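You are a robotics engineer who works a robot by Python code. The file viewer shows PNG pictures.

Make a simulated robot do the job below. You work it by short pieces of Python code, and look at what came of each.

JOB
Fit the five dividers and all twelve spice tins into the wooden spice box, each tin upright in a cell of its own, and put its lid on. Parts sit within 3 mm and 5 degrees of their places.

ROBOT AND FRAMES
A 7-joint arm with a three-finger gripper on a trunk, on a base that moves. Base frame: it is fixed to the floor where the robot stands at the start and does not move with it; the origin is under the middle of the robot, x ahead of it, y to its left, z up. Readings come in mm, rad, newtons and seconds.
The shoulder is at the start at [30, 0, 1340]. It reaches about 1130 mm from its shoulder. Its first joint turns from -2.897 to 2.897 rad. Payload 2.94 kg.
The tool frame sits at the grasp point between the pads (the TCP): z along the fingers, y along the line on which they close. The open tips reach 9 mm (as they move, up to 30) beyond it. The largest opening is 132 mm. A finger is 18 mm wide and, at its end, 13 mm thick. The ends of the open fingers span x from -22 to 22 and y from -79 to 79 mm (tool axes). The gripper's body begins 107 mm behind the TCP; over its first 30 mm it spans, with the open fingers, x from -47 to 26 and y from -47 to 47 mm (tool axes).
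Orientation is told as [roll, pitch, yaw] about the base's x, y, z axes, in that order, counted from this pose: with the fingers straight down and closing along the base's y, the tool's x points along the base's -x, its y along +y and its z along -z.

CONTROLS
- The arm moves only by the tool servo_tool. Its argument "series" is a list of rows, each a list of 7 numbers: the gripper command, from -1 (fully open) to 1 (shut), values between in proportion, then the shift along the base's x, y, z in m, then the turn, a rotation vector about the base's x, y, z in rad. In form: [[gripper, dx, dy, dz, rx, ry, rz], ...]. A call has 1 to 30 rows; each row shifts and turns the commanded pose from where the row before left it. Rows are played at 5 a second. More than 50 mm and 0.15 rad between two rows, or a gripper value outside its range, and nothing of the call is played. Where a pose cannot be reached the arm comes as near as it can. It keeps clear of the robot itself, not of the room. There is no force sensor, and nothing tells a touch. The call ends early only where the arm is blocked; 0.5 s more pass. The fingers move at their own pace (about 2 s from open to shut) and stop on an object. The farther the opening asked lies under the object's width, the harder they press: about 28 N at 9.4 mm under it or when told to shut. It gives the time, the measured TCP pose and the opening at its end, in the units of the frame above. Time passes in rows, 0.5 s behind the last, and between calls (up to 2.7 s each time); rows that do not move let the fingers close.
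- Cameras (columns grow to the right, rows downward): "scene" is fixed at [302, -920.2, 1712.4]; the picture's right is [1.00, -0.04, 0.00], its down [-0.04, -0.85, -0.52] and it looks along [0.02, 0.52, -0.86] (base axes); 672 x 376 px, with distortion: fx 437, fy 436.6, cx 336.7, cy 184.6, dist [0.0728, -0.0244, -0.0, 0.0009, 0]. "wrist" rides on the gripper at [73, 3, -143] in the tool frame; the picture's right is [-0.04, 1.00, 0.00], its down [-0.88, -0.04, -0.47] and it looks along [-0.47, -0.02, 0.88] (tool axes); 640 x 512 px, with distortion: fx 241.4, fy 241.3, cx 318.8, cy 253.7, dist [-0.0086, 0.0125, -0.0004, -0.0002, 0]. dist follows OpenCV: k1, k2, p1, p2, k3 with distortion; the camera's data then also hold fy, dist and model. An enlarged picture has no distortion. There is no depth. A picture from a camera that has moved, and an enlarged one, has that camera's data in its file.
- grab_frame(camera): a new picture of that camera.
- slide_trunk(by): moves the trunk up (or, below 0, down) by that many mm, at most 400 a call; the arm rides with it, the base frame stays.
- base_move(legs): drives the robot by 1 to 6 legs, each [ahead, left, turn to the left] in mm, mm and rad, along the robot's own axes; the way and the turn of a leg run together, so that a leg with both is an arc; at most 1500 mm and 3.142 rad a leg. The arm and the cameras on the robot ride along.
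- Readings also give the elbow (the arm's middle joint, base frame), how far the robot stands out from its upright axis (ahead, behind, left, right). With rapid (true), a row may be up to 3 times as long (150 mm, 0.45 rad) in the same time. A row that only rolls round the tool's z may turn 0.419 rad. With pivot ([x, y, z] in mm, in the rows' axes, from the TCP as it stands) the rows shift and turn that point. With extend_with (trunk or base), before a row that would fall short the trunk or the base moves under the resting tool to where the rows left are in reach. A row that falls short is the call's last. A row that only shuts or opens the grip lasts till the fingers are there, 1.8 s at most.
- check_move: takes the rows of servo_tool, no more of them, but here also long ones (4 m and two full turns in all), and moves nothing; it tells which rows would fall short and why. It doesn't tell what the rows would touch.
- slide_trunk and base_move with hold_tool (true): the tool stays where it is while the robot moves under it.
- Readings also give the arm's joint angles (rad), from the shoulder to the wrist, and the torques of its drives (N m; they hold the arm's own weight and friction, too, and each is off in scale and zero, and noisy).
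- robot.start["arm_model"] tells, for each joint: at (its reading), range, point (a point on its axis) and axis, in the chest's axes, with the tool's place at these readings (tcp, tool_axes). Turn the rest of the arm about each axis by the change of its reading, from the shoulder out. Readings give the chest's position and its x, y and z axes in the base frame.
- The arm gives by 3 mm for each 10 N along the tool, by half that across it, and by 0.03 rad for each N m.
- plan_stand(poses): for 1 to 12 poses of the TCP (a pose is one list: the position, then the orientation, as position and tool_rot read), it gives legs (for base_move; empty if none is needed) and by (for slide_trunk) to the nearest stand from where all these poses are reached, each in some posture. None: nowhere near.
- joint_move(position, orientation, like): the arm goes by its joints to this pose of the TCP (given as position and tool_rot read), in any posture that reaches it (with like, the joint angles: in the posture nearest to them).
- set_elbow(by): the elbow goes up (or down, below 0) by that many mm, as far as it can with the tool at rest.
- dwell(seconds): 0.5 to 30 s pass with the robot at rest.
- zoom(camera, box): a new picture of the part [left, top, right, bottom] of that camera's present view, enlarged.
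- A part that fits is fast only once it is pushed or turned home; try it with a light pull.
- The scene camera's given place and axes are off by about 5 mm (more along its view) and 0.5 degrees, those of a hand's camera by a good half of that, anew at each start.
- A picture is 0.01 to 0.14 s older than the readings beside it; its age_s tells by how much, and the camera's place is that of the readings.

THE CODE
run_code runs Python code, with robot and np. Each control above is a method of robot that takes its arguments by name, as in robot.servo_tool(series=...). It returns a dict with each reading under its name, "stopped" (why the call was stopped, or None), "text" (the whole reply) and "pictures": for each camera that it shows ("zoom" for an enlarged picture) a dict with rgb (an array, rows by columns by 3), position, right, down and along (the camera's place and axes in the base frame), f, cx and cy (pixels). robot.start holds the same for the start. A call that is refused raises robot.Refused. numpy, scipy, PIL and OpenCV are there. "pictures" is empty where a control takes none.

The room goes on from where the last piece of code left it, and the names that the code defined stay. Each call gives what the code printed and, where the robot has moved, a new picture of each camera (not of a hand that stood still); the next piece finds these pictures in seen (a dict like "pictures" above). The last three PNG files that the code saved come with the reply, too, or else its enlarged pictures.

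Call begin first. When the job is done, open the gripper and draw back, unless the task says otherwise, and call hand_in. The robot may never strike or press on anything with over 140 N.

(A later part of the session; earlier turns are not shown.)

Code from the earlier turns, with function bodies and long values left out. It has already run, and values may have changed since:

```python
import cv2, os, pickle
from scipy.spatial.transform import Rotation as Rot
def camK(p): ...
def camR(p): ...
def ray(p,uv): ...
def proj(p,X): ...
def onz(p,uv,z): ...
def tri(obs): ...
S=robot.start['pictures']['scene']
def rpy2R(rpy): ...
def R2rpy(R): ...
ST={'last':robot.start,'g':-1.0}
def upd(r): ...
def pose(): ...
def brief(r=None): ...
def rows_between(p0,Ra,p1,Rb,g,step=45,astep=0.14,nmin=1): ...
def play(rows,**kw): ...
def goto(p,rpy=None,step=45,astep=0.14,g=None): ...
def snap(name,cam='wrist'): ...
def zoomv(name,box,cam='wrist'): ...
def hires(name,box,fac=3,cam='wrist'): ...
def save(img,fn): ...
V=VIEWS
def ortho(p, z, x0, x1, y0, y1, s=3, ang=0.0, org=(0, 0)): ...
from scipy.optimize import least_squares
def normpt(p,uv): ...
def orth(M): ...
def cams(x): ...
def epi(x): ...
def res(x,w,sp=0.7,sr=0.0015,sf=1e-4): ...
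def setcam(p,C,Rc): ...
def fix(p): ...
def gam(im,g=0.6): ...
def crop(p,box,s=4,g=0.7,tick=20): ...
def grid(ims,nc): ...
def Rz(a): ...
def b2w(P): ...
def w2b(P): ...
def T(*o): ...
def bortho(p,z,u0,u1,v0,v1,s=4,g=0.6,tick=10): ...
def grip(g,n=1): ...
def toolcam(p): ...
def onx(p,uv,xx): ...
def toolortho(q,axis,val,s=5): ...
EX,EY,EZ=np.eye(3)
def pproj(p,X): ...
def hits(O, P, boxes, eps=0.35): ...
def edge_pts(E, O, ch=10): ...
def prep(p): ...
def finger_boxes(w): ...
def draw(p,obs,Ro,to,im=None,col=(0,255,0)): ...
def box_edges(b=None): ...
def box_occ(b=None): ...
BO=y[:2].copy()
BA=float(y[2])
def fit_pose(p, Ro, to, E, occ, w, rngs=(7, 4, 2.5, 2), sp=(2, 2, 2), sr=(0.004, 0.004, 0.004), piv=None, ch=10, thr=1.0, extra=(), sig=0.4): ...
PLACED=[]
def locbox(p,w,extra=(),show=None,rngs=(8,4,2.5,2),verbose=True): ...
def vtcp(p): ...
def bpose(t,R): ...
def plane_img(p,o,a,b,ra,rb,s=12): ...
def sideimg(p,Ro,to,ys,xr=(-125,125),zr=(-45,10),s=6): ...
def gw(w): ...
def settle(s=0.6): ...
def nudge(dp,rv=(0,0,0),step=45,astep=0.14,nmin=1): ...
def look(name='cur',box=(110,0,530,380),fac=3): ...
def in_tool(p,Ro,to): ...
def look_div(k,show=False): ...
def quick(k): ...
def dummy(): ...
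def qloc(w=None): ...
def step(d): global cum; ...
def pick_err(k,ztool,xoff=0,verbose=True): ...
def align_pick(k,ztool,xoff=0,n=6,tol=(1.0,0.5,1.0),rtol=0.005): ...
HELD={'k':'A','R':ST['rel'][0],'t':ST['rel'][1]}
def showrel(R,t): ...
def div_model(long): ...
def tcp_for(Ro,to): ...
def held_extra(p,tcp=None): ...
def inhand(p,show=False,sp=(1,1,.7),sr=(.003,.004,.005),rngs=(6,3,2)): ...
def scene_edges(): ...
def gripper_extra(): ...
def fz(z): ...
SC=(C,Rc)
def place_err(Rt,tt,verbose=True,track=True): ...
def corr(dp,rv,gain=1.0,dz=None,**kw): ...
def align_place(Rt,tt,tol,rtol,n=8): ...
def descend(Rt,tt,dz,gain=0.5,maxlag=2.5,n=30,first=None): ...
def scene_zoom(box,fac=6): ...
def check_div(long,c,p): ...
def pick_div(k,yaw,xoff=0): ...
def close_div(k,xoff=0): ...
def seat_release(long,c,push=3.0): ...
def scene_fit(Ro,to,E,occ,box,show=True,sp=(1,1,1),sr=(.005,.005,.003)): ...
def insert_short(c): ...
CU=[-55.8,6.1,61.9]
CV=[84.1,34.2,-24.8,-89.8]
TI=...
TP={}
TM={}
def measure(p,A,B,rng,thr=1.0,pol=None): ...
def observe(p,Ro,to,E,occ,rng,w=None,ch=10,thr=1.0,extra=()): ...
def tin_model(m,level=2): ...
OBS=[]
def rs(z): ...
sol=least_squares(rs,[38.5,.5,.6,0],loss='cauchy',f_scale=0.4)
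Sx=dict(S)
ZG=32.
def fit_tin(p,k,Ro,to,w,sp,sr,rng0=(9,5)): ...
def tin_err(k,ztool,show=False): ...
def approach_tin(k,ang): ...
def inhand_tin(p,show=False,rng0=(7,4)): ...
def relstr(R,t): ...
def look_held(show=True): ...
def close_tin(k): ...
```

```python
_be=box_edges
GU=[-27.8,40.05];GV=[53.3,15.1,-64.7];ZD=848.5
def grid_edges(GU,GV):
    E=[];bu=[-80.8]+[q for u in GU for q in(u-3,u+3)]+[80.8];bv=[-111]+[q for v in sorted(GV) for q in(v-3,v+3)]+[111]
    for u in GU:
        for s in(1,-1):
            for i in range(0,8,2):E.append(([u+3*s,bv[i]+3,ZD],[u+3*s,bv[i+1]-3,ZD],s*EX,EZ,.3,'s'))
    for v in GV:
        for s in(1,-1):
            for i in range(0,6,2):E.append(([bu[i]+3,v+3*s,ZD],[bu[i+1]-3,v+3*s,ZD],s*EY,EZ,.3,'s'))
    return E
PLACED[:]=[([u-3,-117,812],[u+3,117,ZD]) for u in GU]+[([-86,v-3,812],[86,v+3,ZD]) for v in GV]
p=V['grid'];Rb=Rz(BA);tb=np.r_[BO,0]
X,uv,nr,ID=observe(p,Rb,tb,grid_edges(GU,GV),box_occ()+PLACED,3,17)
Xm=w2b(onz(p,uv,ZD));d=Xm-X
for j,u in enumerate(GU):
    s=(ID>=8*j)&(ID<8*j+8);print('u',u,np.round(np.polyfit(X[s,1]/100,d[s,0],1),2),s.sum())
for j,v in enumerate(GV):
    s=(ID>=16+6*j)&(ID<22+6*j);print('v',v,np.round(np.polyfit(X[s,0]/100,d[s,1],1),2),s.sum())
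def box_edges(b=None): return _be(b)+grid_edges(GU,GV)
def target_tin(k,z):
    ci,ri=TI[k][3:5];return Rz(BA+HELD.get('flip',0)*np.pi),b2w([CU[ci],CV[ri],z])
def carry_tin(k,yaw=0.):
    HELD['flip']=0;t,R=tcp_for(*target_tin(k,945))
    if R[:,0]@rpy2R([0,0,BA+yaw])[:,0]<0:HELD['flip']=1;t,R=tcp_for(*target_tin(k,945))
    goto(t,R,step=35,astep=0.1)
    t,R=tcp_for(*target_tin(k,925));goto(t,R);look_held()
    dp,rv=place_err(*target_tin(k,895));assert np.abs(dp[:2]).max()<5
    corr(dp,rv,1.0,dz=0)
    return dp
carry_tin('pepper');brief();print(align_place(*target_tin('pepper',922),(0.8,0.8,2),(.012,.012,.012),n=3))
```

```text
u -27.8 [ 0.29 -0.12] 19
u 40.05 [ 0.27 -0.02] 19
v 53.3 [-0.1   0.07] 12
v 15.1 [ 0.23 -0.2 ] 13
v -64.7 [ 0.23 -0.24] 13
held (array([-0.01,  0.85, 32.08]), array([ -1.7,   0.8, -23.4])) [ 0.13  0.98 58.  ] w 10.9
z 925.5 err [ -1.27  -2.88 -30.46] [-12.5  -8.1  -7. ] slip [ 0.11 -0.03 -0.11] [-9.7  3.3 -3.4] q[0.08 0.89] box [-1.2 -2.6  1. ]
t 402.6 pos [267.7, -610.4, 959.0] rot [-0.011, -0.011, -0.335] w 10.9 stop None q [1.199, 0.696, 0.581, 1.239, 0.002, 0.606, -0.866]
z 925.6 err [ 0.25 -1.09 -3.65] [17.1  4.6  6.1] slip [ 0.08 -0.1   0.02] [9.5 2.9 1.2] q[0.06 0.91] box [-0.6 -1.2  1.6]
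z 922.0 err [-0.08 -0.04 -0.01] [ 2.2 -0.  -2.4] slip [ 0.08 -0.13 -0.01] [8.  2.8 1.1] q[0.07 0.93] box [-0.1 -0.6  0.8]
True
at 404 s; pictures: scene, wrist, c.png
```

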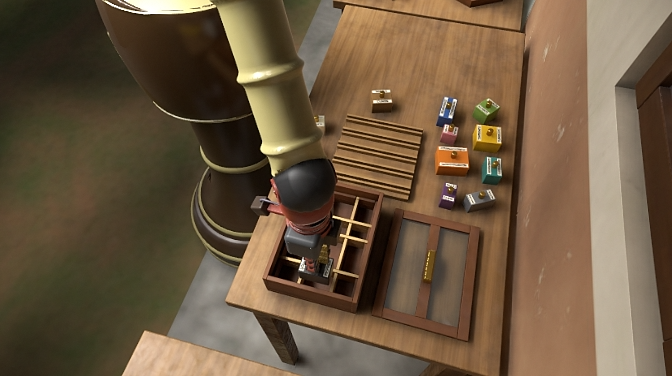

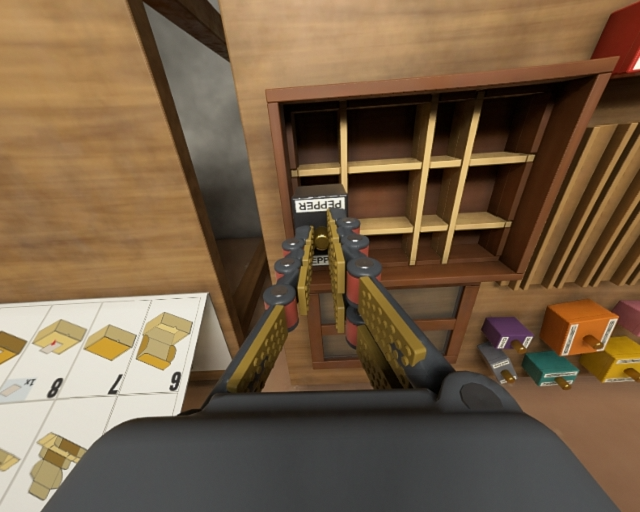

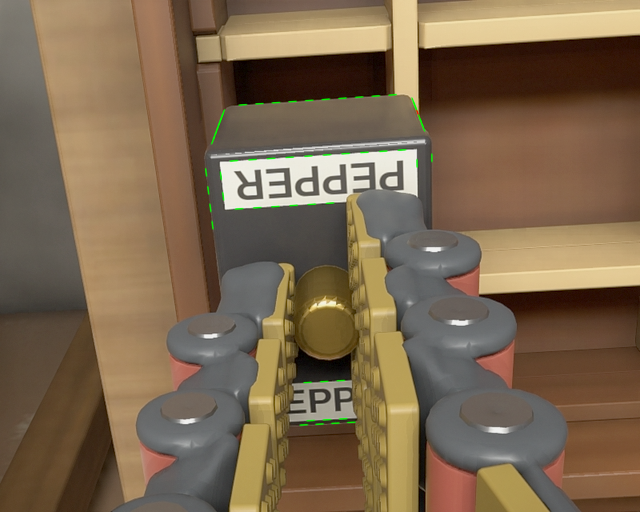

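```python
def track_tin(p):
    q=toolcam(p)
    R1,t1,ob,qq=fit_tin(q,HELD['k'],HELD['R'],HELD['t'],ST['last']['width']+3,(1,1,.5),(.003,.003,.006),(4,2.5))
    return R1,t1,qq
def insert_tin(k):
    HELD['fn']=track_tin
    dp,rv=place_err(*target_tin(k,892));corr(dp,rv,0.7,dz=dp[2]+1,step=12)
    align_place(*target_tin(k,891.5),(0.6,0.6,1.6),(.012,.012,.012),n=5)
    ok=descend(*target_tin(k,883),3)
    if ok: ok=descend(*target_tin(k,861),12,maxlag=3.5)
    if ok: ok=descend(*target_tin(k,852.6),4.5,maxlag=3.5)
    return ok
print(insert_tin('pepper'));dummy()
```

```text
z 922.0 err [ -0.13  -0.01 -30.01] [-4.5  0.8 -4.6] slip [ 0.06 -0.15  0.07] [ 1.1  2.1 -1. ] q[0.11 0.91] box [-0.2 -0.5  0.8]
z 893.4 err [ 0.   -1.01 -1.89] [-3.2 -1.2  4.5] slip [ 0.06 -0.12  0.09] [ 1.2  2.3 -1.1] q[0.1  0.93] box [-0.9 -0.3 -0.3]
z 891.9 err [-0.09  0.34 -0.4 ] [ 2.7  0.5 -4.8] slip [ 0.11 -0.09 -0.09] [ 0.2  2.2 -1.4] q[0.09 0.91] box [-0.8 -0.9  1.3]
z 891.9 err [-0.1   0.31 -8.93] [ 2.5  0.6 -4.8] slip [ 0.11 -0.08 -0.08] [-0.1  2.2 -1.4] q[0.1  0.91] box [-0.7 -0.8  1.3]
z 888.8 err [-0.11  0.26 -5.83] [ 1.7 -1.2  3.9] slip [ 0.1  -0.04 -0.05] [ 0.1  1.9 -1.4] q[0.08 0.88] box [-0.2 -2.8  0.9]
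z 885.5 err [-0.27  0.69 -2.5 ] [0.8 0.2 2.9] slip [ 0.1  -0.04 -0.06] [-0.2  1.3 -1.6] q[0.06 0.88] box [-1.1 -2.5  0.4]
z 882.6 err [-0.2   0.76  0.43] [ 0.4 -1.9 -4.6] slip [ 0.11 -0.05 -0.11] [-0.1  0.9 -1.3] q[0.17 0.71] box [-1.7 -1.3 -0.4]
z 882.6 err [ -0.21   0.65 -21.59] [ 0.8 -1.2 -5.3] slip [ 0.1  -0.05 -0.07] [-0.4  0.4 -1.7] q[0.15 0.74] box [-1.7 -1.3 -0.4]
z 871.3 err [  0.41   0.37 -10.34] [-1.4  6.6  2.6] slip [ 0.08 -0.01 -0.05] [-0.1 -0.5 -2.4] q[0.15 0.84] box [-1.1 -0.8  0.2]
z 861.2 err [ 0.52  0.41 -0.25] [-1.7  5.   3.4] slip [ 0.19 -0.02 -0.3 ] [-0.1  1.9 -1.1] q[0.17 0.71] box [-1.5 -1.4  1.5]
z 861.2 err [ 0.48  0.45 -8.57] [-1.2  5.7  3.5] slip [ 0.15 -0.04 -0.22] [ 0.4  1.3 -1.1] q[0.15 0.7 ] box [-1.4 -1.4  1.5]
z 856.5 err [ 0.75 -0.47 -3.89] [ 0.5 -9.1 -6.8] slip [ 0.26  0.07 -0.37] [ 0.1  5.9 -3.4] q[0.2  0.76] box [-0.2 -1.8  0.3]
z 852.1 err [ 0.26 -0.44  0.53] [-2.2  5.5  3.9] slip [-0.04  0.01  0.3 ] [ 0.3 -2.1 -1.4] q[0.1 0.9] box [-0.8 -0.4  0.4]
True
at 418 s; pictures: scene, wrist, z.png
```

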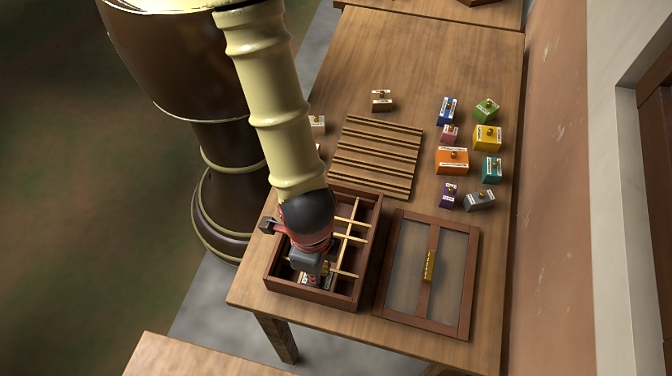

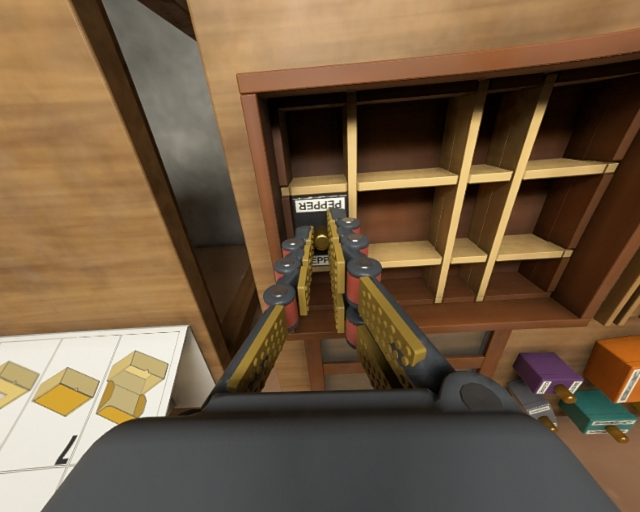

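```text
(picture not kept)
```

```python
DONE=[]
def release_tin(k):
    nudge([0,0,-0.8]);grip(gw(18.5),3);nudge([0,0,20],step=8);nudge([0,0,70])
    ci,ri=TI[k][3:5];m=TM[k];PLACED.append(([CU[ci]-m['a'],CV[ri]-m['b'],812],[CU[ci]+m['a'],CV[ri]+m['b'],852.1]));PLACED.append(([CU[ci]-7,CV[ri]-7,852],[CU[ci]+7,CV[ri]+7,869]));DONE.append(k)
def fetch(k,ang,yaw=0.):
    approach_tin(k,ang);q=close_tin(k)
    assert 9<ST['last']['width']<13 and q[1]>0.75 and abs(HELD['t'][2]-ZG)<3
    carry_tin(k,yaw)
release_tin('pepper')
fetch('cumin',-72.2)
```

```text
err(tool) [-2.02  2.36  6.71] [-3.7  0.2  3.2] [ 0.07  0.94 70.  ]
err(tool) [0.8  0.05 1.95] [4.7 2.4 2.8] [ 0.09  0.96 67.  ]
err(tool) [-0.38  0.17  0.6 ] [3.4 2.3 2.8] [ 0.09  0.97 69.  ]
held (array([ 0.06,  0.88, 32.52]), array([ -0.8,   2.5, -34.7])) [ 0.15  0.98 53.  ] w 11.2
held (array([ 0.02,  0.87, 32.56]), array([  3.4,   2. , -33.3])) [ 0.07  1.   54.  ] w 11.2
held (array([-0.05,  0.93, 32.65]), array([  1.8,   4.9, -35.3])) [ 0.12  0.94 54.  ] w 11.2
z 926.8 err [ -0.45   0.58 -31.85] [ -1.7 -12.7  -0.5] slip [ 0.17 -0.05 -0.24] [4.2 3.2 0.5] q[0.08 0.93] box [ 0.2 -2.1 -0. ]
at 443 s; pictures: scene, wrist, c.png
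```

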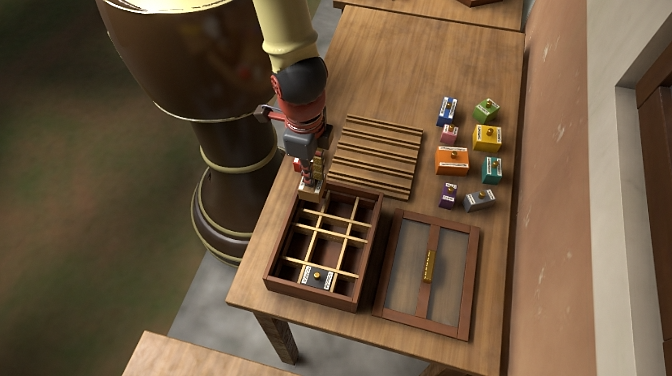

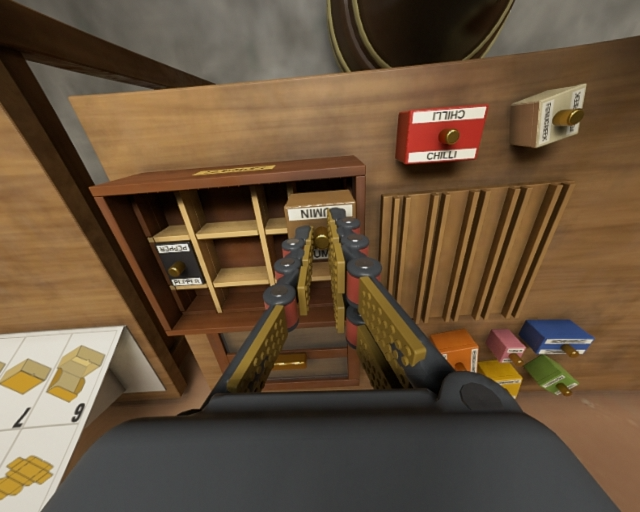

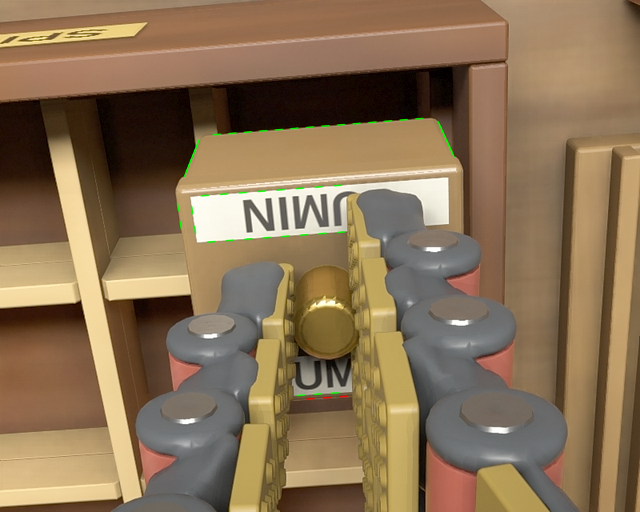

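```python
def track_tin(p):
    q=toolcam(p);t,R=vtcp(p);ex=[(R.T@Rz(BA),R.T@(np.r_[BO,0]-t),box_occ()+PLACED)]
    k=HELD['k'];w=ST['last']['width']+3;kw=dict(sp=(.7,.7,.4),sr=(.003,.003,.006),ch=3.5,extra=ex)
    R1,t1,ob,qq=fit_pose(q,HELD['R'],HELD['t'],*tin_model(TM[k],0),w,rngs=(5,2.5),thr=2,**kw)
    R1,t1,ob,qq=fit_pose(q,R1,t1,*tin_model(TM[k],2),w,rngs=(2,1.5),thr=1.2,**kw)
    return R1,t1,qq
ok=insert_tin('cumin');print(ok);dummy()
```

```text
z 926.8 err [ -0.32  -1.06 -34.76] [ 1. -2. -2.] slip [ 0.16 -0.07 -0.19] [ 0.5  2.2 -0.5] q[0.08 0.94] box [-0.  -0.9 -0.9]
z 892.0 err [-0.46 -1.34 -0.5 ] [-2.5  9.2 -1.3] slip [ 0.06 -0.05 -0.14] [-0.8 -3.6  0.4] q[0.16 0.94] box [ 1.1 -1.8 -0.2]
z 891.4 err [-0.59  0.59  0.14] [-1.5 -0.1 -0.8] slip [ 0.08 -0.08 -0.2 ] [-0.8 -3.4  1.2] q[0.16 1.  ] box [-0.4 -0.8 -0. ]
z 891.3 err [-0.69  0.63 -8.31] [-1.5  0.   0. ] slip [ 0.07 -0.09 -0.2 ] [-0.9 -3.7  2. ] q[0.15 1.  ] box [-0.5 -0.9  0. ]
z 886.7 err [-0.38  1.11 -3.72] [ 3.9 -2.2 -0.2] slip [ 0.2  -0.05 -0.36] [-0.3  0.4 -0.6] q[0.11 1.  ] box [-0.7 -2.9  2.1]
z 883.8 err [-0.21  0.2  -0.78] [ 3.2 -1.5  0.7] slip [ 0.19 -0.05 -0.35] [ 0.2  0.3 -0.1] q[0.11 0.94] box [ 0.1 -1.9  2. ]
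z 882.8 err [-0.26  0.1   0.2 ] [ 4.3 -2.   1.4] slip [ 0.2  -0.05 -0.36] [ 0.1  0.4 -0.1] q[0.11 0.94] box [ 0.3 -1.8  2.7]
z 882.8 err [ -0.28   0.12 -21.8 ] [ 3.8 -1.7  1.5] slip [ 0.2  -0.05 -0.35] [ 0.1  0.4 -0.1] q[0.11 0.94] box [ 0.4 -1.7  2.7]
z 871.9 err [ -0.     0.21 -10.86] [-2.7  4.7 -0.7] slip [ 0.14 -0.05 -0.22] [-0.1 -0.6  0.2] q[0.12 1.  ] box [-0.9 -1.   2.9]
z 861.2 err [ 0.34 -0.16 -0.24] [-4.6  5.4  0.3] slip [ 0.16 -0.08 -0.25] [-0.1 -1.4  1. ] q[0.06 1.  ] box [-0.4 -1.1  1.2]
z 861.3 err [ 0.32 -0.15 -8.66] [-4.2  5.3  0.1] slip [ 0.17 -0.08 -0.27] [-0.1 -1.5  0.8] q[0.06 1.  ] box [-0.5 -1.2  1.2]
z 856.6 err [ 0.33 -0.02 -3.99] [-2.4 -5.6  2.1] slip [-0.01 -0.14  0.04] [-0.3 -0.3  2.5] q[0.17 0.96] box [-0.8 -0.8  1.9]
z 852.6 err [ 0.55 -0.35 -0.01] [-3.1 -5.   0.7] slip [ 0.15 -0.06 -0.18] [-0.2 -1.2  1.1] q[0.07 1.  ] box [-1.3 -1.1  0.9]
True
at 456 s; pictures: scene, wrist, z.png
```

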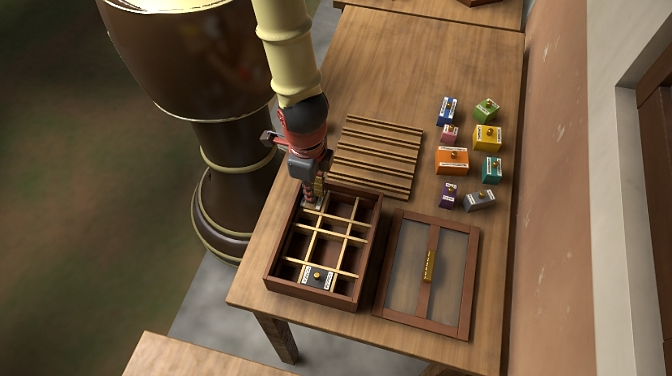

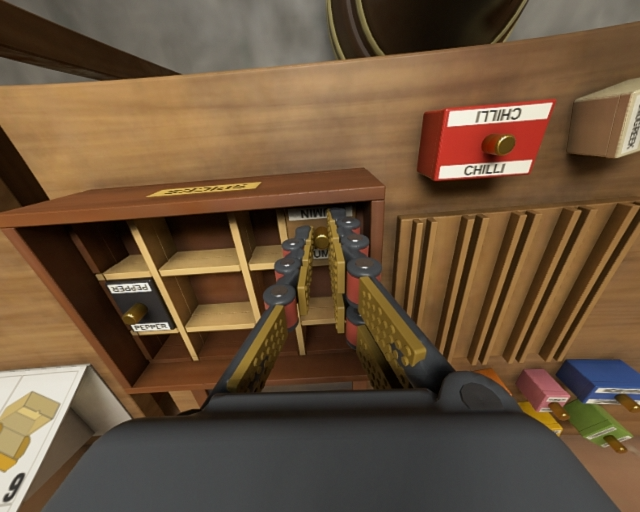

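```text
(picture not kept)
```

```python
release_tin('cumin')
fetch('chilli',-0.8);brief()
ok=insert_tin('chilli');print(ok)
```

```text
err(tool) [ 0.9  -0.15  6.33] [ 0.7  0.8 -1.5] [ 0.07  0.98 92.  ]
err(tool) [-0.65  0.1   1.67] [-0.3 -1.   7.2] [ 0.07  0.94 77.  ]
err(tool) [-0.27 -0.14  0.05] [ 0.8 -1.3 -1.3] [ 0.07  0.92 76.  ]
held (array([-0.08,  0.81, 31.62]), array([  0.7,  -0.4, -43.6])) [ 0.09  0.92 75.  ] w 11.4
held (array([-0.09,  0.85, 31.62]), array([ -0.7,  -0.7, -44.2])) [ 0.09  1.   75.  ] w 11.4
held (array([-0.03,  0.88, 31.55]), array([ -0.5,   2.3, -44.6])) [ 0.08  0.99 75.  ] w 11.4
z 924.5 err [  0.13   0.22 -29.48] [ 3.1 -6.  -1.1] slip [ 0.11 -0.07 -0.13] [ 1.5  3.8 -0.1] q[0.04 0.95] box [-1.  -1.2  2.1]
t 477.4 pos [228.6, -529.8, 957.1] rot [0.003, -0.008, -0.351] w 11.4 stop None q [1.218, 0.501, 0.707, 1.449, 0.019, 0.478, -0.885]
z 924.6 err [ -0.33   0.04 -32.64] [ 0.7  1.6 -2.3] slip [ 0.13 -0.07 -0.16] [ 0.5  2.9 -0.5] q[0.05 0.96] box [-1.8 -2.1  2.3]
z 893.3 err [-0.91 -1.42 -1.79] [-2.4  5.7 -4.1] slip [ 0.1  -0.07 -0.2 ] [ 0.7 -0.8  0.1] q[0.05 1.  ] box [-1.  -2.3  1.7]
z 890.0 err [-1.21  0.68  1.53] [ 1.  -4.5  5.9] slip [ 0.1  -0.08 -0.28] [ 0.2 -3.5  0.2] q[0.08 1.  ] box [-2.3 -1.   1.4]
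z 892.7 err [ 0.49 -0.42 -1.17] [-3.6  3.5  2.6] slip [ 0.1  -0.07 -0.27] [-0.  -3.8 -0.2] q[0.08 0.99] box [ 0.  -1.   1.2]
z 892.8 err [ 0.44 -0.45 -9.77] [-3.7  1.7  2.8] slip [ 0.1  -0.07 -0.27] [ 0.1 -3.7 -0.2] q[0.08 0.99] box [-0.3 -1.   0.9]
z 891.0 err [ 0.86 -0.91 -8.04] [ 0.2 -4.2  4.6] slip [ 0.14 -0.06 -0.27] [ 0.1 -0.2 -0.3] q[0.05 0.98] box [-0.2 -1.7  1.2]
z 886.7 err [-0.13 -0.04 -3.73] [-1.8  0.5 -3. ] slip [ 0.14 -0.06 -0.28] [ 0.1 -0.4 -0.3] q[0.05 0.98] box [-1.4 -1.7  2.1]
z 884.2 err [ 0.19 -0.43 -1.24] [ 0.1  0.2 -2.2] slip [ 0.15 -0.05 -0.31] [ 0.3 -0.1 -0.3] q[0.05 1.  ] box [-1.7 -1.2  0.6]
z 883.4 err [ 0.32 -0.52 -0.39] [ 0.1  0.7 -2.2] slip [ 0.17 -0.07 -0.38] [ 0.2 -0.1 -0.3] q[0.06 1.  ] box [-1.8 -1.3  0.8]
z 883.4 err [  0.3   -0.56 -22.42] [ 0.6  0.1 -1.9] slip [ 0.18 -0.07 -0.38] [ 0.3  0.1 -0.2] q[0.06 1.  ] box [-1.8 -1.5  0.8]
z 872.2 err [  0.71  -0.41 -11.21] [-5.2  2.8 -5. ] slip [ 0.1  -0.05 -0.17] [-0.2 -0.8 -0.7] q[0.05 1.  ] box [-0.1 -0.4 -0.3]
z 860.6 err [0.03 0.21 0.44] [11.9  5.7  8.4] slip [ 0.15 -0.05 -0.22] [-0.1 -1.7 -0.8] q[0.03 1.  ] box [ 0.3 -2.6  0. ]
z 860.6 err [-0.    0.22 -7.99] [12.   5.9  8.4] slip [ 0.15 -0.05 -0.22] [-0.1 -1.8 -0.7] q[0.04 1.  ] box [ 0.4 -2.6  0.1]
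z 856.3 err [ 0.45 -0.08 -3.66] [-5.1 -1.2 -2.5] slip [ 0.1  -0.11 -0.23] [ 0.1 -0.1  1.1] q[0.08 0.98] box [-0.2 -1.   0.3]
z 852.7 err [ 0.43  0.15 -0.15] [-5.3  0.2 -5.9] slip [ 0.13 -0.1  -0.18] [ 0.2 -0.2 -1. ] q[0.07 0.83] box [-0.9  0.4 -0.7]
True
at 493 s; pictures: scene, wrist, c.png
```

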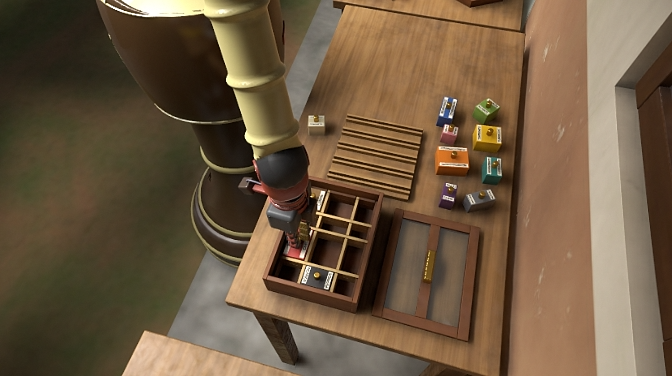

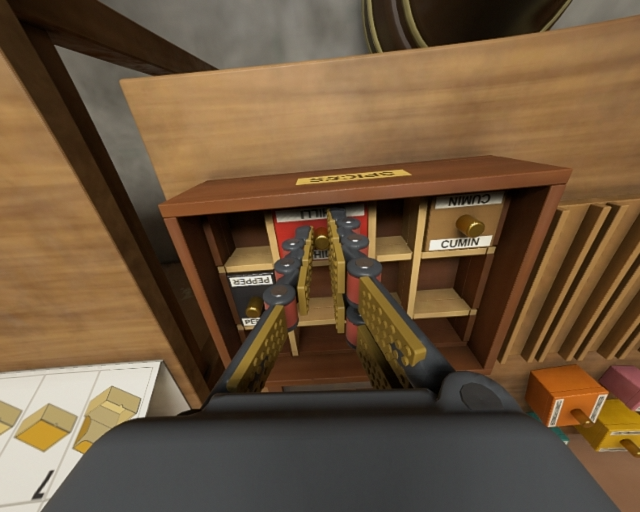

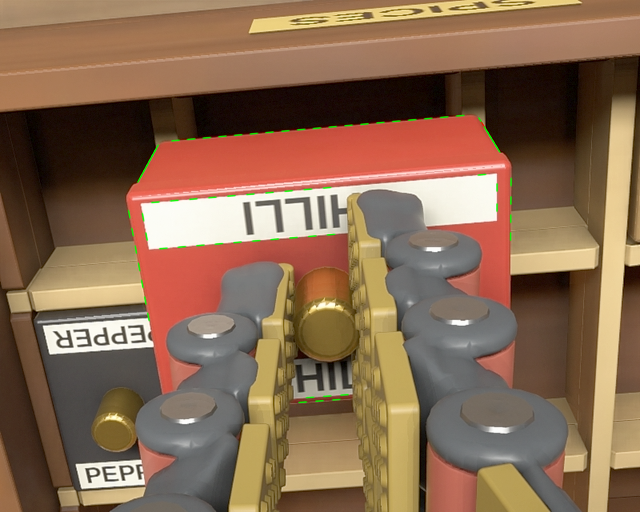

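```python
def release_tin(k):
    ci,ri=TI[k][3:5];m=TM[k]
    nudge([0,0,-0.8]);grip(gw(17 if ri==3 else 18.5),3);nudge([0,0,20],step=8);nudge([0,0,70])
    PLACED.append(([CU[ci]-m['a'],CV[ri]-m['b'],812],[CU[ci]+m['a'],CV[ri]+m['b'],852.1]));PLACED.append(([CU[ci]-7,CV[ri]-7,852],[CU[ci]+7,CV[ri]+7,869]));DONE.append(k)
def reach(k,ang):
    p0,Ra=pose();to=TP[k][1];rv=Rot.from_matrix(rpy2R([0,0,BA+np.radians(ang)])@Ra.T).as_rotvec()
    r=robot.check_move(series=[[0.6,*((to+[0,0,130]-p0)/1000),*rv],[0.6,0,0,-0.1,0,0,0]]);print(k,r['text']);return 'every row is in reach' in r['text']
release_tin('chilli')
assert reach('fenugreek',-75.1)
fetch('fenugreek',-75.1);brief()
```

```text
fenugreek every row is in reach
err(tool) [ 0.17 -4.31  3.7 ] [ 3.4  1.1 -5.8] [ 0.18  0.88 58.  ]
err(tool) [ 2.37  0.36 -0.02] [ 1.2 -0.2  1.9] [ 0.79  0.53 38.  ]
err(tool) [ 0.9  -0.36 -1.52] [2.2 1.6 3.7] [ 0.09  0.82 38.  ]
err(tool) [-1.79 -1.18  3.91] [3.6 1.4 3.9] [ 0.13  0.91 43.  ]
err(tool) [1.15 1.09 1.74] [ 0.1 -0.6  0.3] [ 1.04  0.47 36.  ]
err(tool) [-0.34  2.78 -3.95] [-0.7  2.1 -3.7] [ 0.12  0.92 36.  ]
err(tool) [ 0.73 -1.92 -0.91] [-1.   1.3 -2. ] [ 0.28  0.78 37.  ]
held (array([ 0.35, -1.59, 30.36]), array([ 1.5, -7.1, 13.8])) [ 0.05  0.92 26.  ] w 12.1
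held (array([ 0.34, -1.64, 30.42]), array([-3.3, -8.3, 12.6])) [ 0.04  0.86 28.  ] w 12.1
held (array([ 0.55, -1.52, 29.73]), array([-5.8, -5.6, 15. ])) [ 0.09  0.73 30.  ] w 12.1
z 924.6 err [  2.37  -2.36 -29.64] [-14.7 -12.9   2.6] slip [ 0.21  0.44 -0.57] [-9.9  4.6 -2.8] q[0.11 0.75] box [ 0.1 -1.7  1.6]
t 520.6 pos [323.0, -626.6, 955.1] rot [-0.023, -0.005, -0.294] w 12.1 stop None q [1.129, 0.813, 0.511, 1.141, -0.019, 0.651, -0.82]
at 521 s; pictures: scene, wrist, c.png
```

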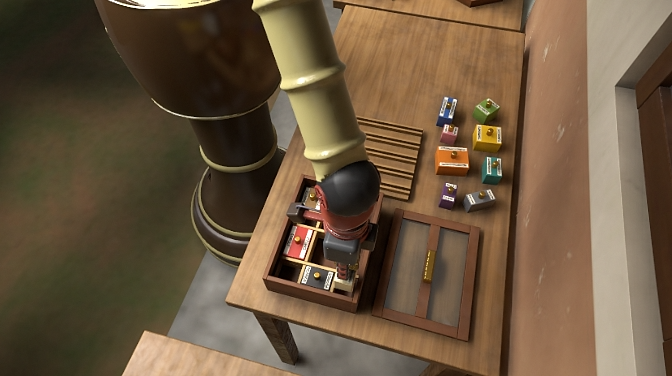

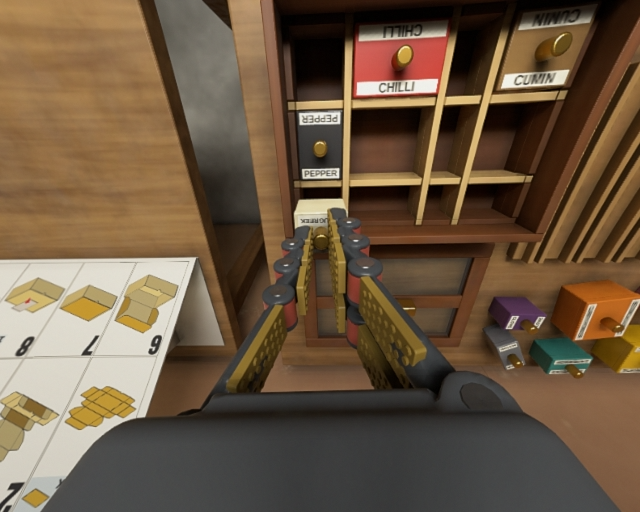

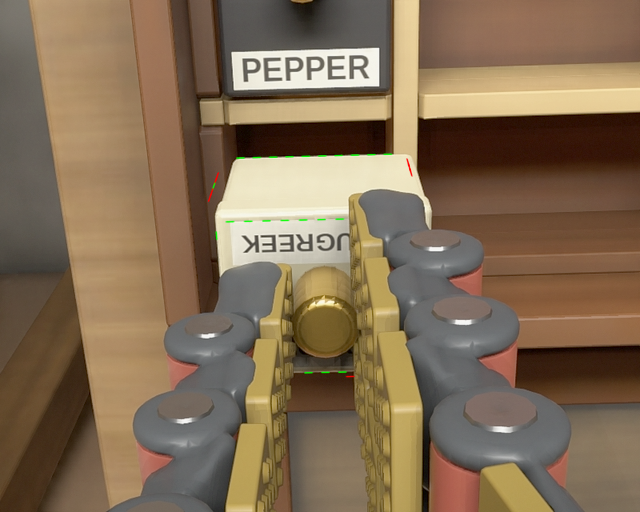

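```python
settle();p=fix(zoomv('q',[255,175,385,279]));q=toolcam(p);k='fenugreek';w=ST['last']['width']+2
E,occ=tin_model(TM[k],2);Eo=E[8:]
F=max([np.diag([1,-1,-1.])@Rz(j*np.pi/2) for j in range(4)],key=lambda M:np.trace(M.T@HELD['R']))
best=[]
for z0 in(30,32,34):
    R1,t1,ob,qq=fit_pose(q,F@Rz(-0.012),np.array([0,.6,z0]),Eo,occ,w,rngs=(12,6,3),sp=(.7,.5,2),sr=(.01,.01,.05),ch=3,thr=3)
    R1,t1,ob,qq=fit_pose(q,R1,t1,E,occ,w,rngs=(3,2),sp=(.7,.5,1),sr=(.01,.01,.02),ch=3,thr=1)
    print(relstr(R1,t1),qq);best.append((qq[1]*qq[2],z0,R1,t1,ob))
_,_,R1,t1,ob=max(best,key=lambda a:a[:2])
save(cv2.resize(draw(q,ob,R1,t1),None,fx=1.6,fy=1.6,interpolation=cv2.INTER_CUBIC),'c.png')
```

```text
(array([-2.33,  0.33, 36.58]), array([-3.7, 22.4, 16. ])) (0.07754566436691304, 0.9696969696969697, 33)
(array([-2.35,  0.32, 36.61]), array([-3.9, 22.8, 16. ])) (0.07358829058815976, 0.9696969696969697, 33)
(array([-2.37,  0.32, 36.63]), array([-4. , 23.1, 15.9])) (0.08247946851696554, 0.9696969696969697, 33)
at 521 s; pictures: scene, wrist, c.png
```

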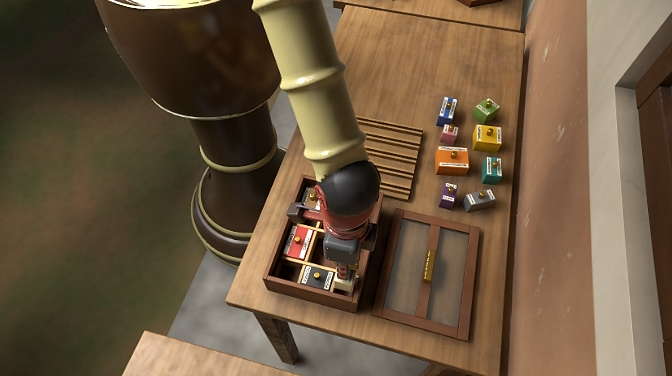

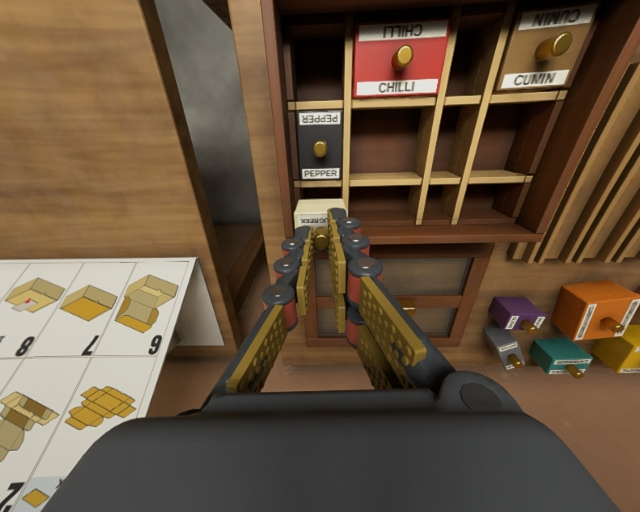

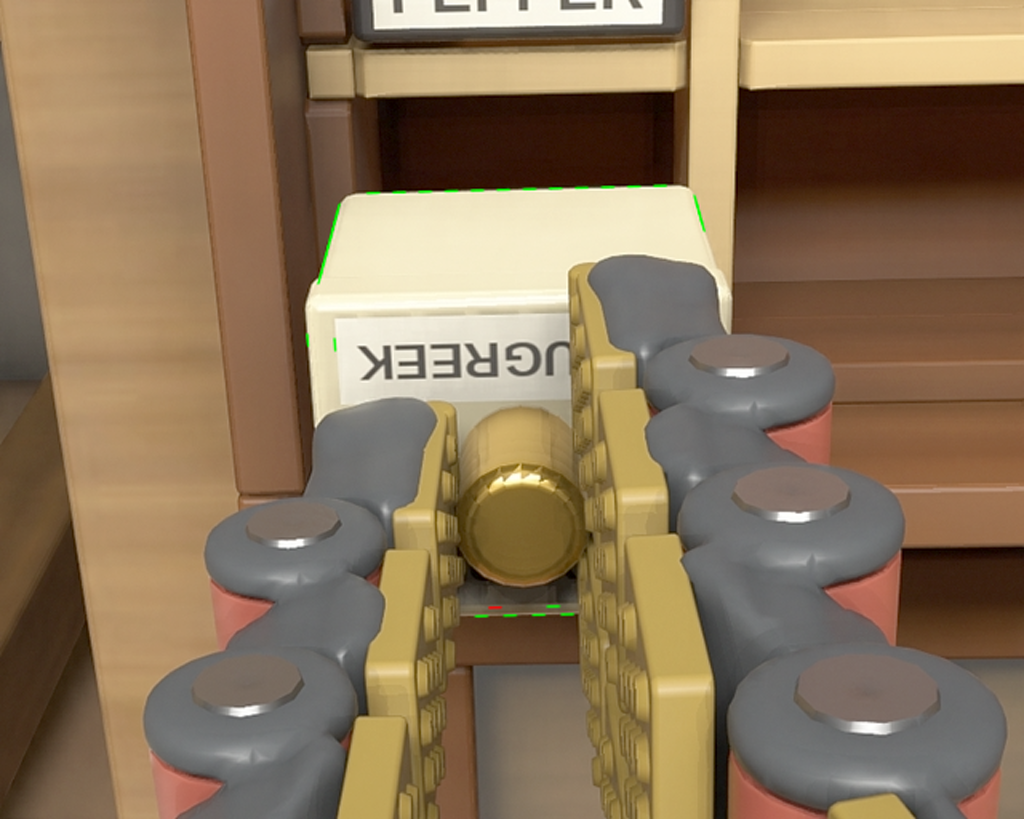

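```python
def gripper_extra(tcp=None):
    t,R=tcp or pose();return [(R,t,finger_boxes(ST['last']['width'])+[([-48,-48,-400],[30,48,-105]),([20,-20,-190],[110,20,-120])])]
def joint_fit(views,R0_,t0_,E,occ,rngs,sp,sr,thr=1.2,ch=3):
    z=np.zeros(6);sg=np.r_[sp,sr];mk=lambda z:(R0_@Rot.from_rotvec(z[3:]).as_matrix(),t0_+R0_@z[:3])
    for rng in rngs:
        R1,t1=mk(z);obs=[observe(p,R1,t1,E,occ,rng*s,w,ch,thr,ex) for p,w,ex,s in views]
        def f(z):
            R,t=mk(z);return np.concatenate([((pproj(v[0],X@R.T+t)-uv)*nr).sum(1) for v,(X,uv,nr,ID) in zip(views,obs)])
        for sc in(rng/2,.6,.5):
            wt=1/(1+(f(z)/sc)**2);z=least_squares(lambda q:np.r_[f(q)*wt/.4,q/sg],z,x_scale=sg).x
    e=f(z);return (*mk(z),obs,(np.median(np.abs(e)),(np.abs(e)<1).mean(),[len(o[0]) for o in obs]))
HELD['R'],HELD['t']=R1,t1
pw=fix(hires('cur',[80,0,560,385],1.9));locbox(pw,13,extra=held_extra(pw));t,R=vtcp(pw)
pz=dict(p);setcam(pz,pw['position'],camR(pw).T)
ps=scene_zoom([300,250,390,312])
En=[e[:6] for e in E]
Rw,tw,obs,qq=joint_fit([(pz,14,(),1),(ps,None,gripper_extra((t,R)),1)],R@R1,t+R@t1,En,occ,(4,3,2),(2,1,3),(.02,.02,.03))
print(relstr(R.T@Rw,R.T@(tw-t)),qq)
save(grid([draw(pz,obs[0],Rw,tw),cv2.resize(draw(ps,obs[1],Rw,tw)[60:330,150:450],None,fx=2.5,fy=2.5,interpolation=cv2.INTER_CUBIC)],2),'c.png')
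```

```text
loc: dC [-0.134  1.289 -1.338] dr(mrad) [-0.697 -0.355 -0.344] q [  0.2    0.93 134.  ]
(array([-2.09,  0.38, 36.33]), array([-7.4, 15. ,  5.9])) (np.float64(0.4167035933125182), np.float64(0.7236842105263158), [38, 38])
at 521 s; pictures: c.png
```

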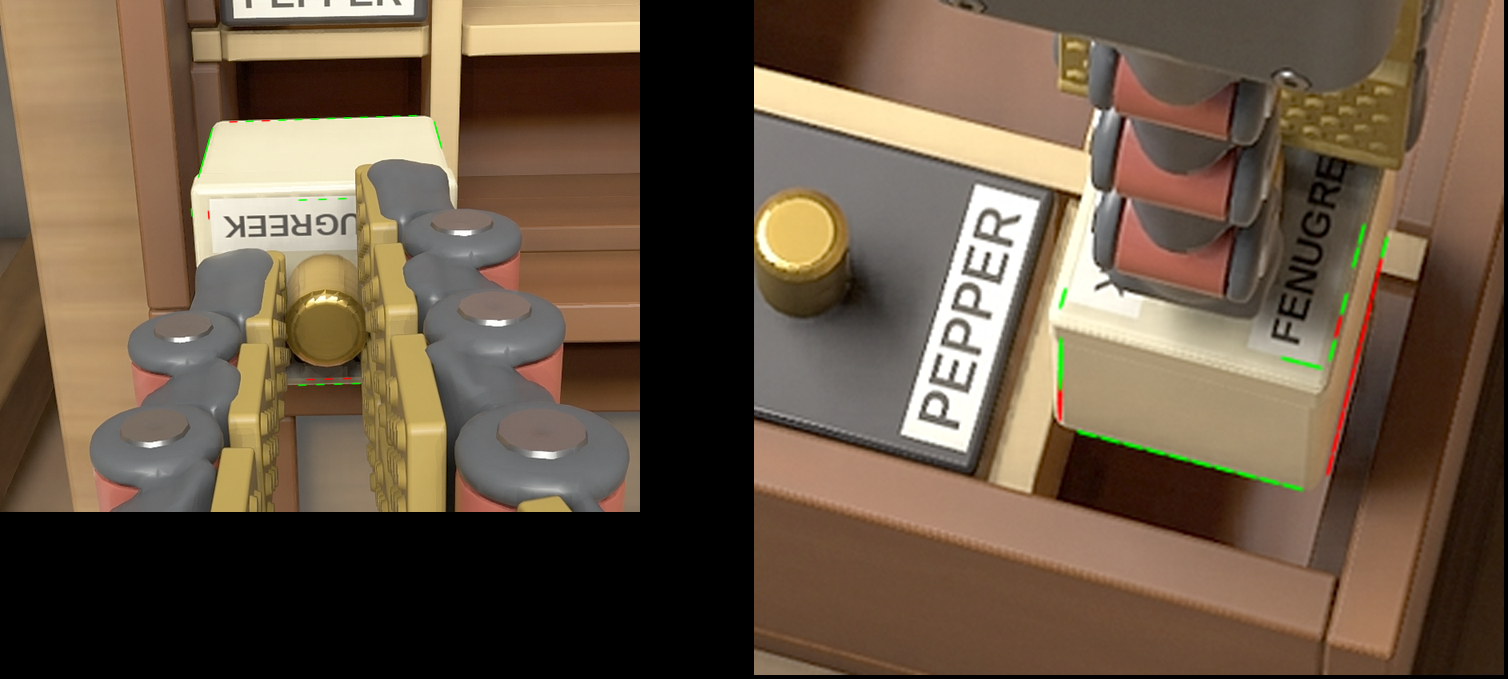

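```python
res_=[]
for x0,z0 in[(-2,36),(-1.3,34.5),(-.8,33.5),(-1.3,36),(0,32)]:
    Rw,tw,obs,qq=joint_fit([(pz,14,(),1),(ps,None,gripper_extra((t,R)),1)],R@F@Rz(-0.012),t+R@[x0,.4,z0],En,occ,(5,3,2),(2,1,3),(.02,.02,.03))
    print(relstr(R.T@Rw,R.T@(tw-t)),qq);res_.append((qq[1]*sum(qq[2]),x0,z0,Rw,tw,obs))
_,_,_,Rw,tw,obs=max(res_,key=lambda a:a[:3])
save(grid([draw(pz,obs[0],Rw,tw),cv2.resize(draw(ps,obs[1],Rw,tw)[60:330,150:450],None,fx=2.5,fy=2.5,interpolation=cv2.INTER_CUBIC)],2),'c.png')
```

```text
(array([-1.83,  0.47, 36.68]), array([-5.4, -0.6, -2.5])) (np.float64(0.3097048042344742), np.float64(0.8289473684210527), [40, 36])
(array([-1.61,  0.46, 36.13]), array([-3.4,  4.4, 15.4])) (np.float64(0.18086669316406678), np.float64(0.5925925925925926), [42, 39])
(array([-1.18,  0.56, 34.83]), array([13.4,  2.1, 21.3])) (np.float64(0.13830049831668564), np.float64(0.8421052631578947), [41, 35])
(array([-1.61,  0.45, 36.14]), array([-3.8,  4.4, 15.2])) (np.float64(0.16611067847689232), np.float64(0.5925925925925926), [42, 39])
(array([-1.16,  0.55, 34.8 ]), array([14.1,  2. , 21.2])) (np.float64(0.13476962345134075), np.float64(0.8378378378378378), [38, 36])
at 521 s; pictures: c.png
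```

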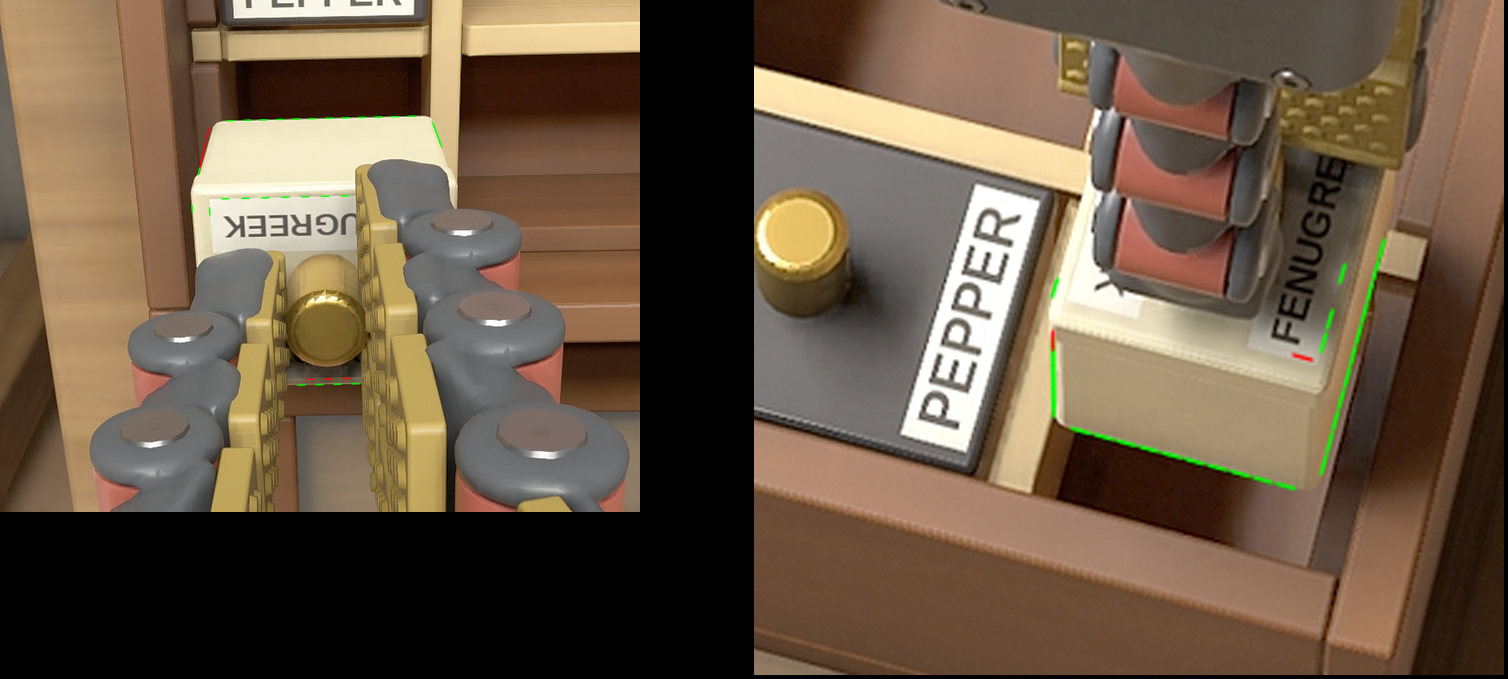

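```python
HELD['t']=np.array([-1.2,.5,34.9]);HELD['R']=Rot.from_rotvec([.004,.002,.020]).as_matrix()@F
_tt=track_tin
track_tin=lambda p:(HELD['R'],HELD['t'],(0,0,0))
HELD['fn']=track_tin
align_place(*target_tin(k,921),(0.8,0.8,2),(.012,.012,.012),n=3)
ok=insert_tin('fenugreek');print(ok);track_tin=_tt
ps=scene_zoom([290,250,380,312]);p=zoomv('q',[255,175,385,279]);save(grid([gam(p['rgb'],.7),gam(ps['rgb'],.7)],2),'c.png')
```

```text
z 919.7 err [-1.8  -1.08  1.3 ] [25.5  2.2  5.9] slip [0. 0. 0.] [0. 0. 0.] q[0 0] box [ 0.1 -1.3  1.3]
z 922.1 err [-0.02 -1.37 -1.09] [ 4.7 -6.2 -3.1] slip [0. 0. 0.] [0. 0. 0.] q[0 0] box [ 0.1 -1.   1.5]
z 921.3 err [-0.14 -0.56 -0.33] [ 1.7  3.2 -2.6] slip [0. 0. 0.] [0. 0. 0.] q[0 0] box [ 0.1 -1.9  1.2]
z 921.3 err [ -0.11  -0.53 -29.3 ] [ 1.6  3.3 -2.4] slip [0. 0. 0.] [0. 0. 0.] q[0 0] box [ 0.1 -1.9  1.1]
z 893.8 err [-0.74  0.69 -2.33] [-1.1 -1.8  5.3] slip [0. 0. 0.] [0. 0. 0.] q[0 0] box [0.7 1.  2. ]
z 892.4 err [ 0.81 -0.08 -0.88] [-1.4 -2.1 -2.9] slip [0. 0. 0.] [0. 0. 0.] q[0 0] box [-0.5 -0.1  0.9]
z 891.3 err [ 0.87 -0.    0.21] [-1.5 -1.5 -2.4] slip [0. 0. 0.] [0. 0. 0.] q[0 0] box [-0.6 -1.3  1. ]
z 891.3 err [0.87 0.   0.22] [-1.3 -1.4 -2.3] slip [0. 0. 0.] [0. 0. 0.] q[0 0] box [-0.5 -1.5  1. ]
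z 891.0 err [-0.7  -0.02  0.52] [3.9 6.6 5.6] slip [0. 0. 0.] [0. 0. 0.] q[0 0] box [-0.2 -0.4  0.9]
z 891.1 err [-0.63 -0.14 -8.05] [4.1 6.3 5.4] slip [0. 0. 0.] [0. 0. 0.] q[0 0] box [-0.2 -0.3  0.9]
z 888.7 err [ 0.59 -1.2  -5.72] [-1.5  3.3  1.1] slip [0. 0. 0.] [0. 0. 0.] q[0 0] box [-1.  -0.7  0.9]
z 885.1 err [-0.12  0.14 -2.08] [-1.5  3.   0.9] slip [0. 0. 0.] [0. 0. 0.] q[0 0] box [-0.9 -0.1  1.1]
z 882.9 err [0.16 0.22 0.14] [-0.5 -6.4  1. ] slip [0. 0. 0.] [0. 0. 0.] q[0 0] box [ 0.4 -0.8  0.8]
z 882.9 err [  0.13   0.24 -21.88] [-0.5 -6.5  1. ] slip [0. 0. 0.] [0. 0. 0.] q[0 0] box [ 0.4 -0.8  0.8]
z 871.7 err [ -0.15  -0.19 -10.7 ] [ 0.  -6.6  0.2] slip [0. 0. 0.] [0. 0. 0.] q[0 0] box [ 0.2 -1.4  1. ]
z 861.0 err [-0.51 -0.17 -0.03] [-1.4 -0.2  0.9] slip [0. 0. 0.] [0. 0. 0.] q[0 0] box [ 0.3 -1.2  0.7]
z 860.9 err [-0.52 -0.16 -8.27] [-3.1  0.2  0.8] slip [0. 0. 0.] [0. 0. 0.] q[0 0] box [ 0.3 -0.8  0.9]
z 856.1 err [-0.21  0.01 -3.54] [6.3 1.6 2. ] slip [0. 0. 0.] [0. 0. 0.] q[0 0] box [-0.6 -0.7  0.9]
z 853.0 err [ 0.76  0.24 -0.44] [6.9 1.7 2. ] slip [0. 0. 0.] [0. 0. 0.] q[0 0] box [ 0.3 -1.4 -0.1]
True
at 540 s; pictures: scene, wrist, c.png
```

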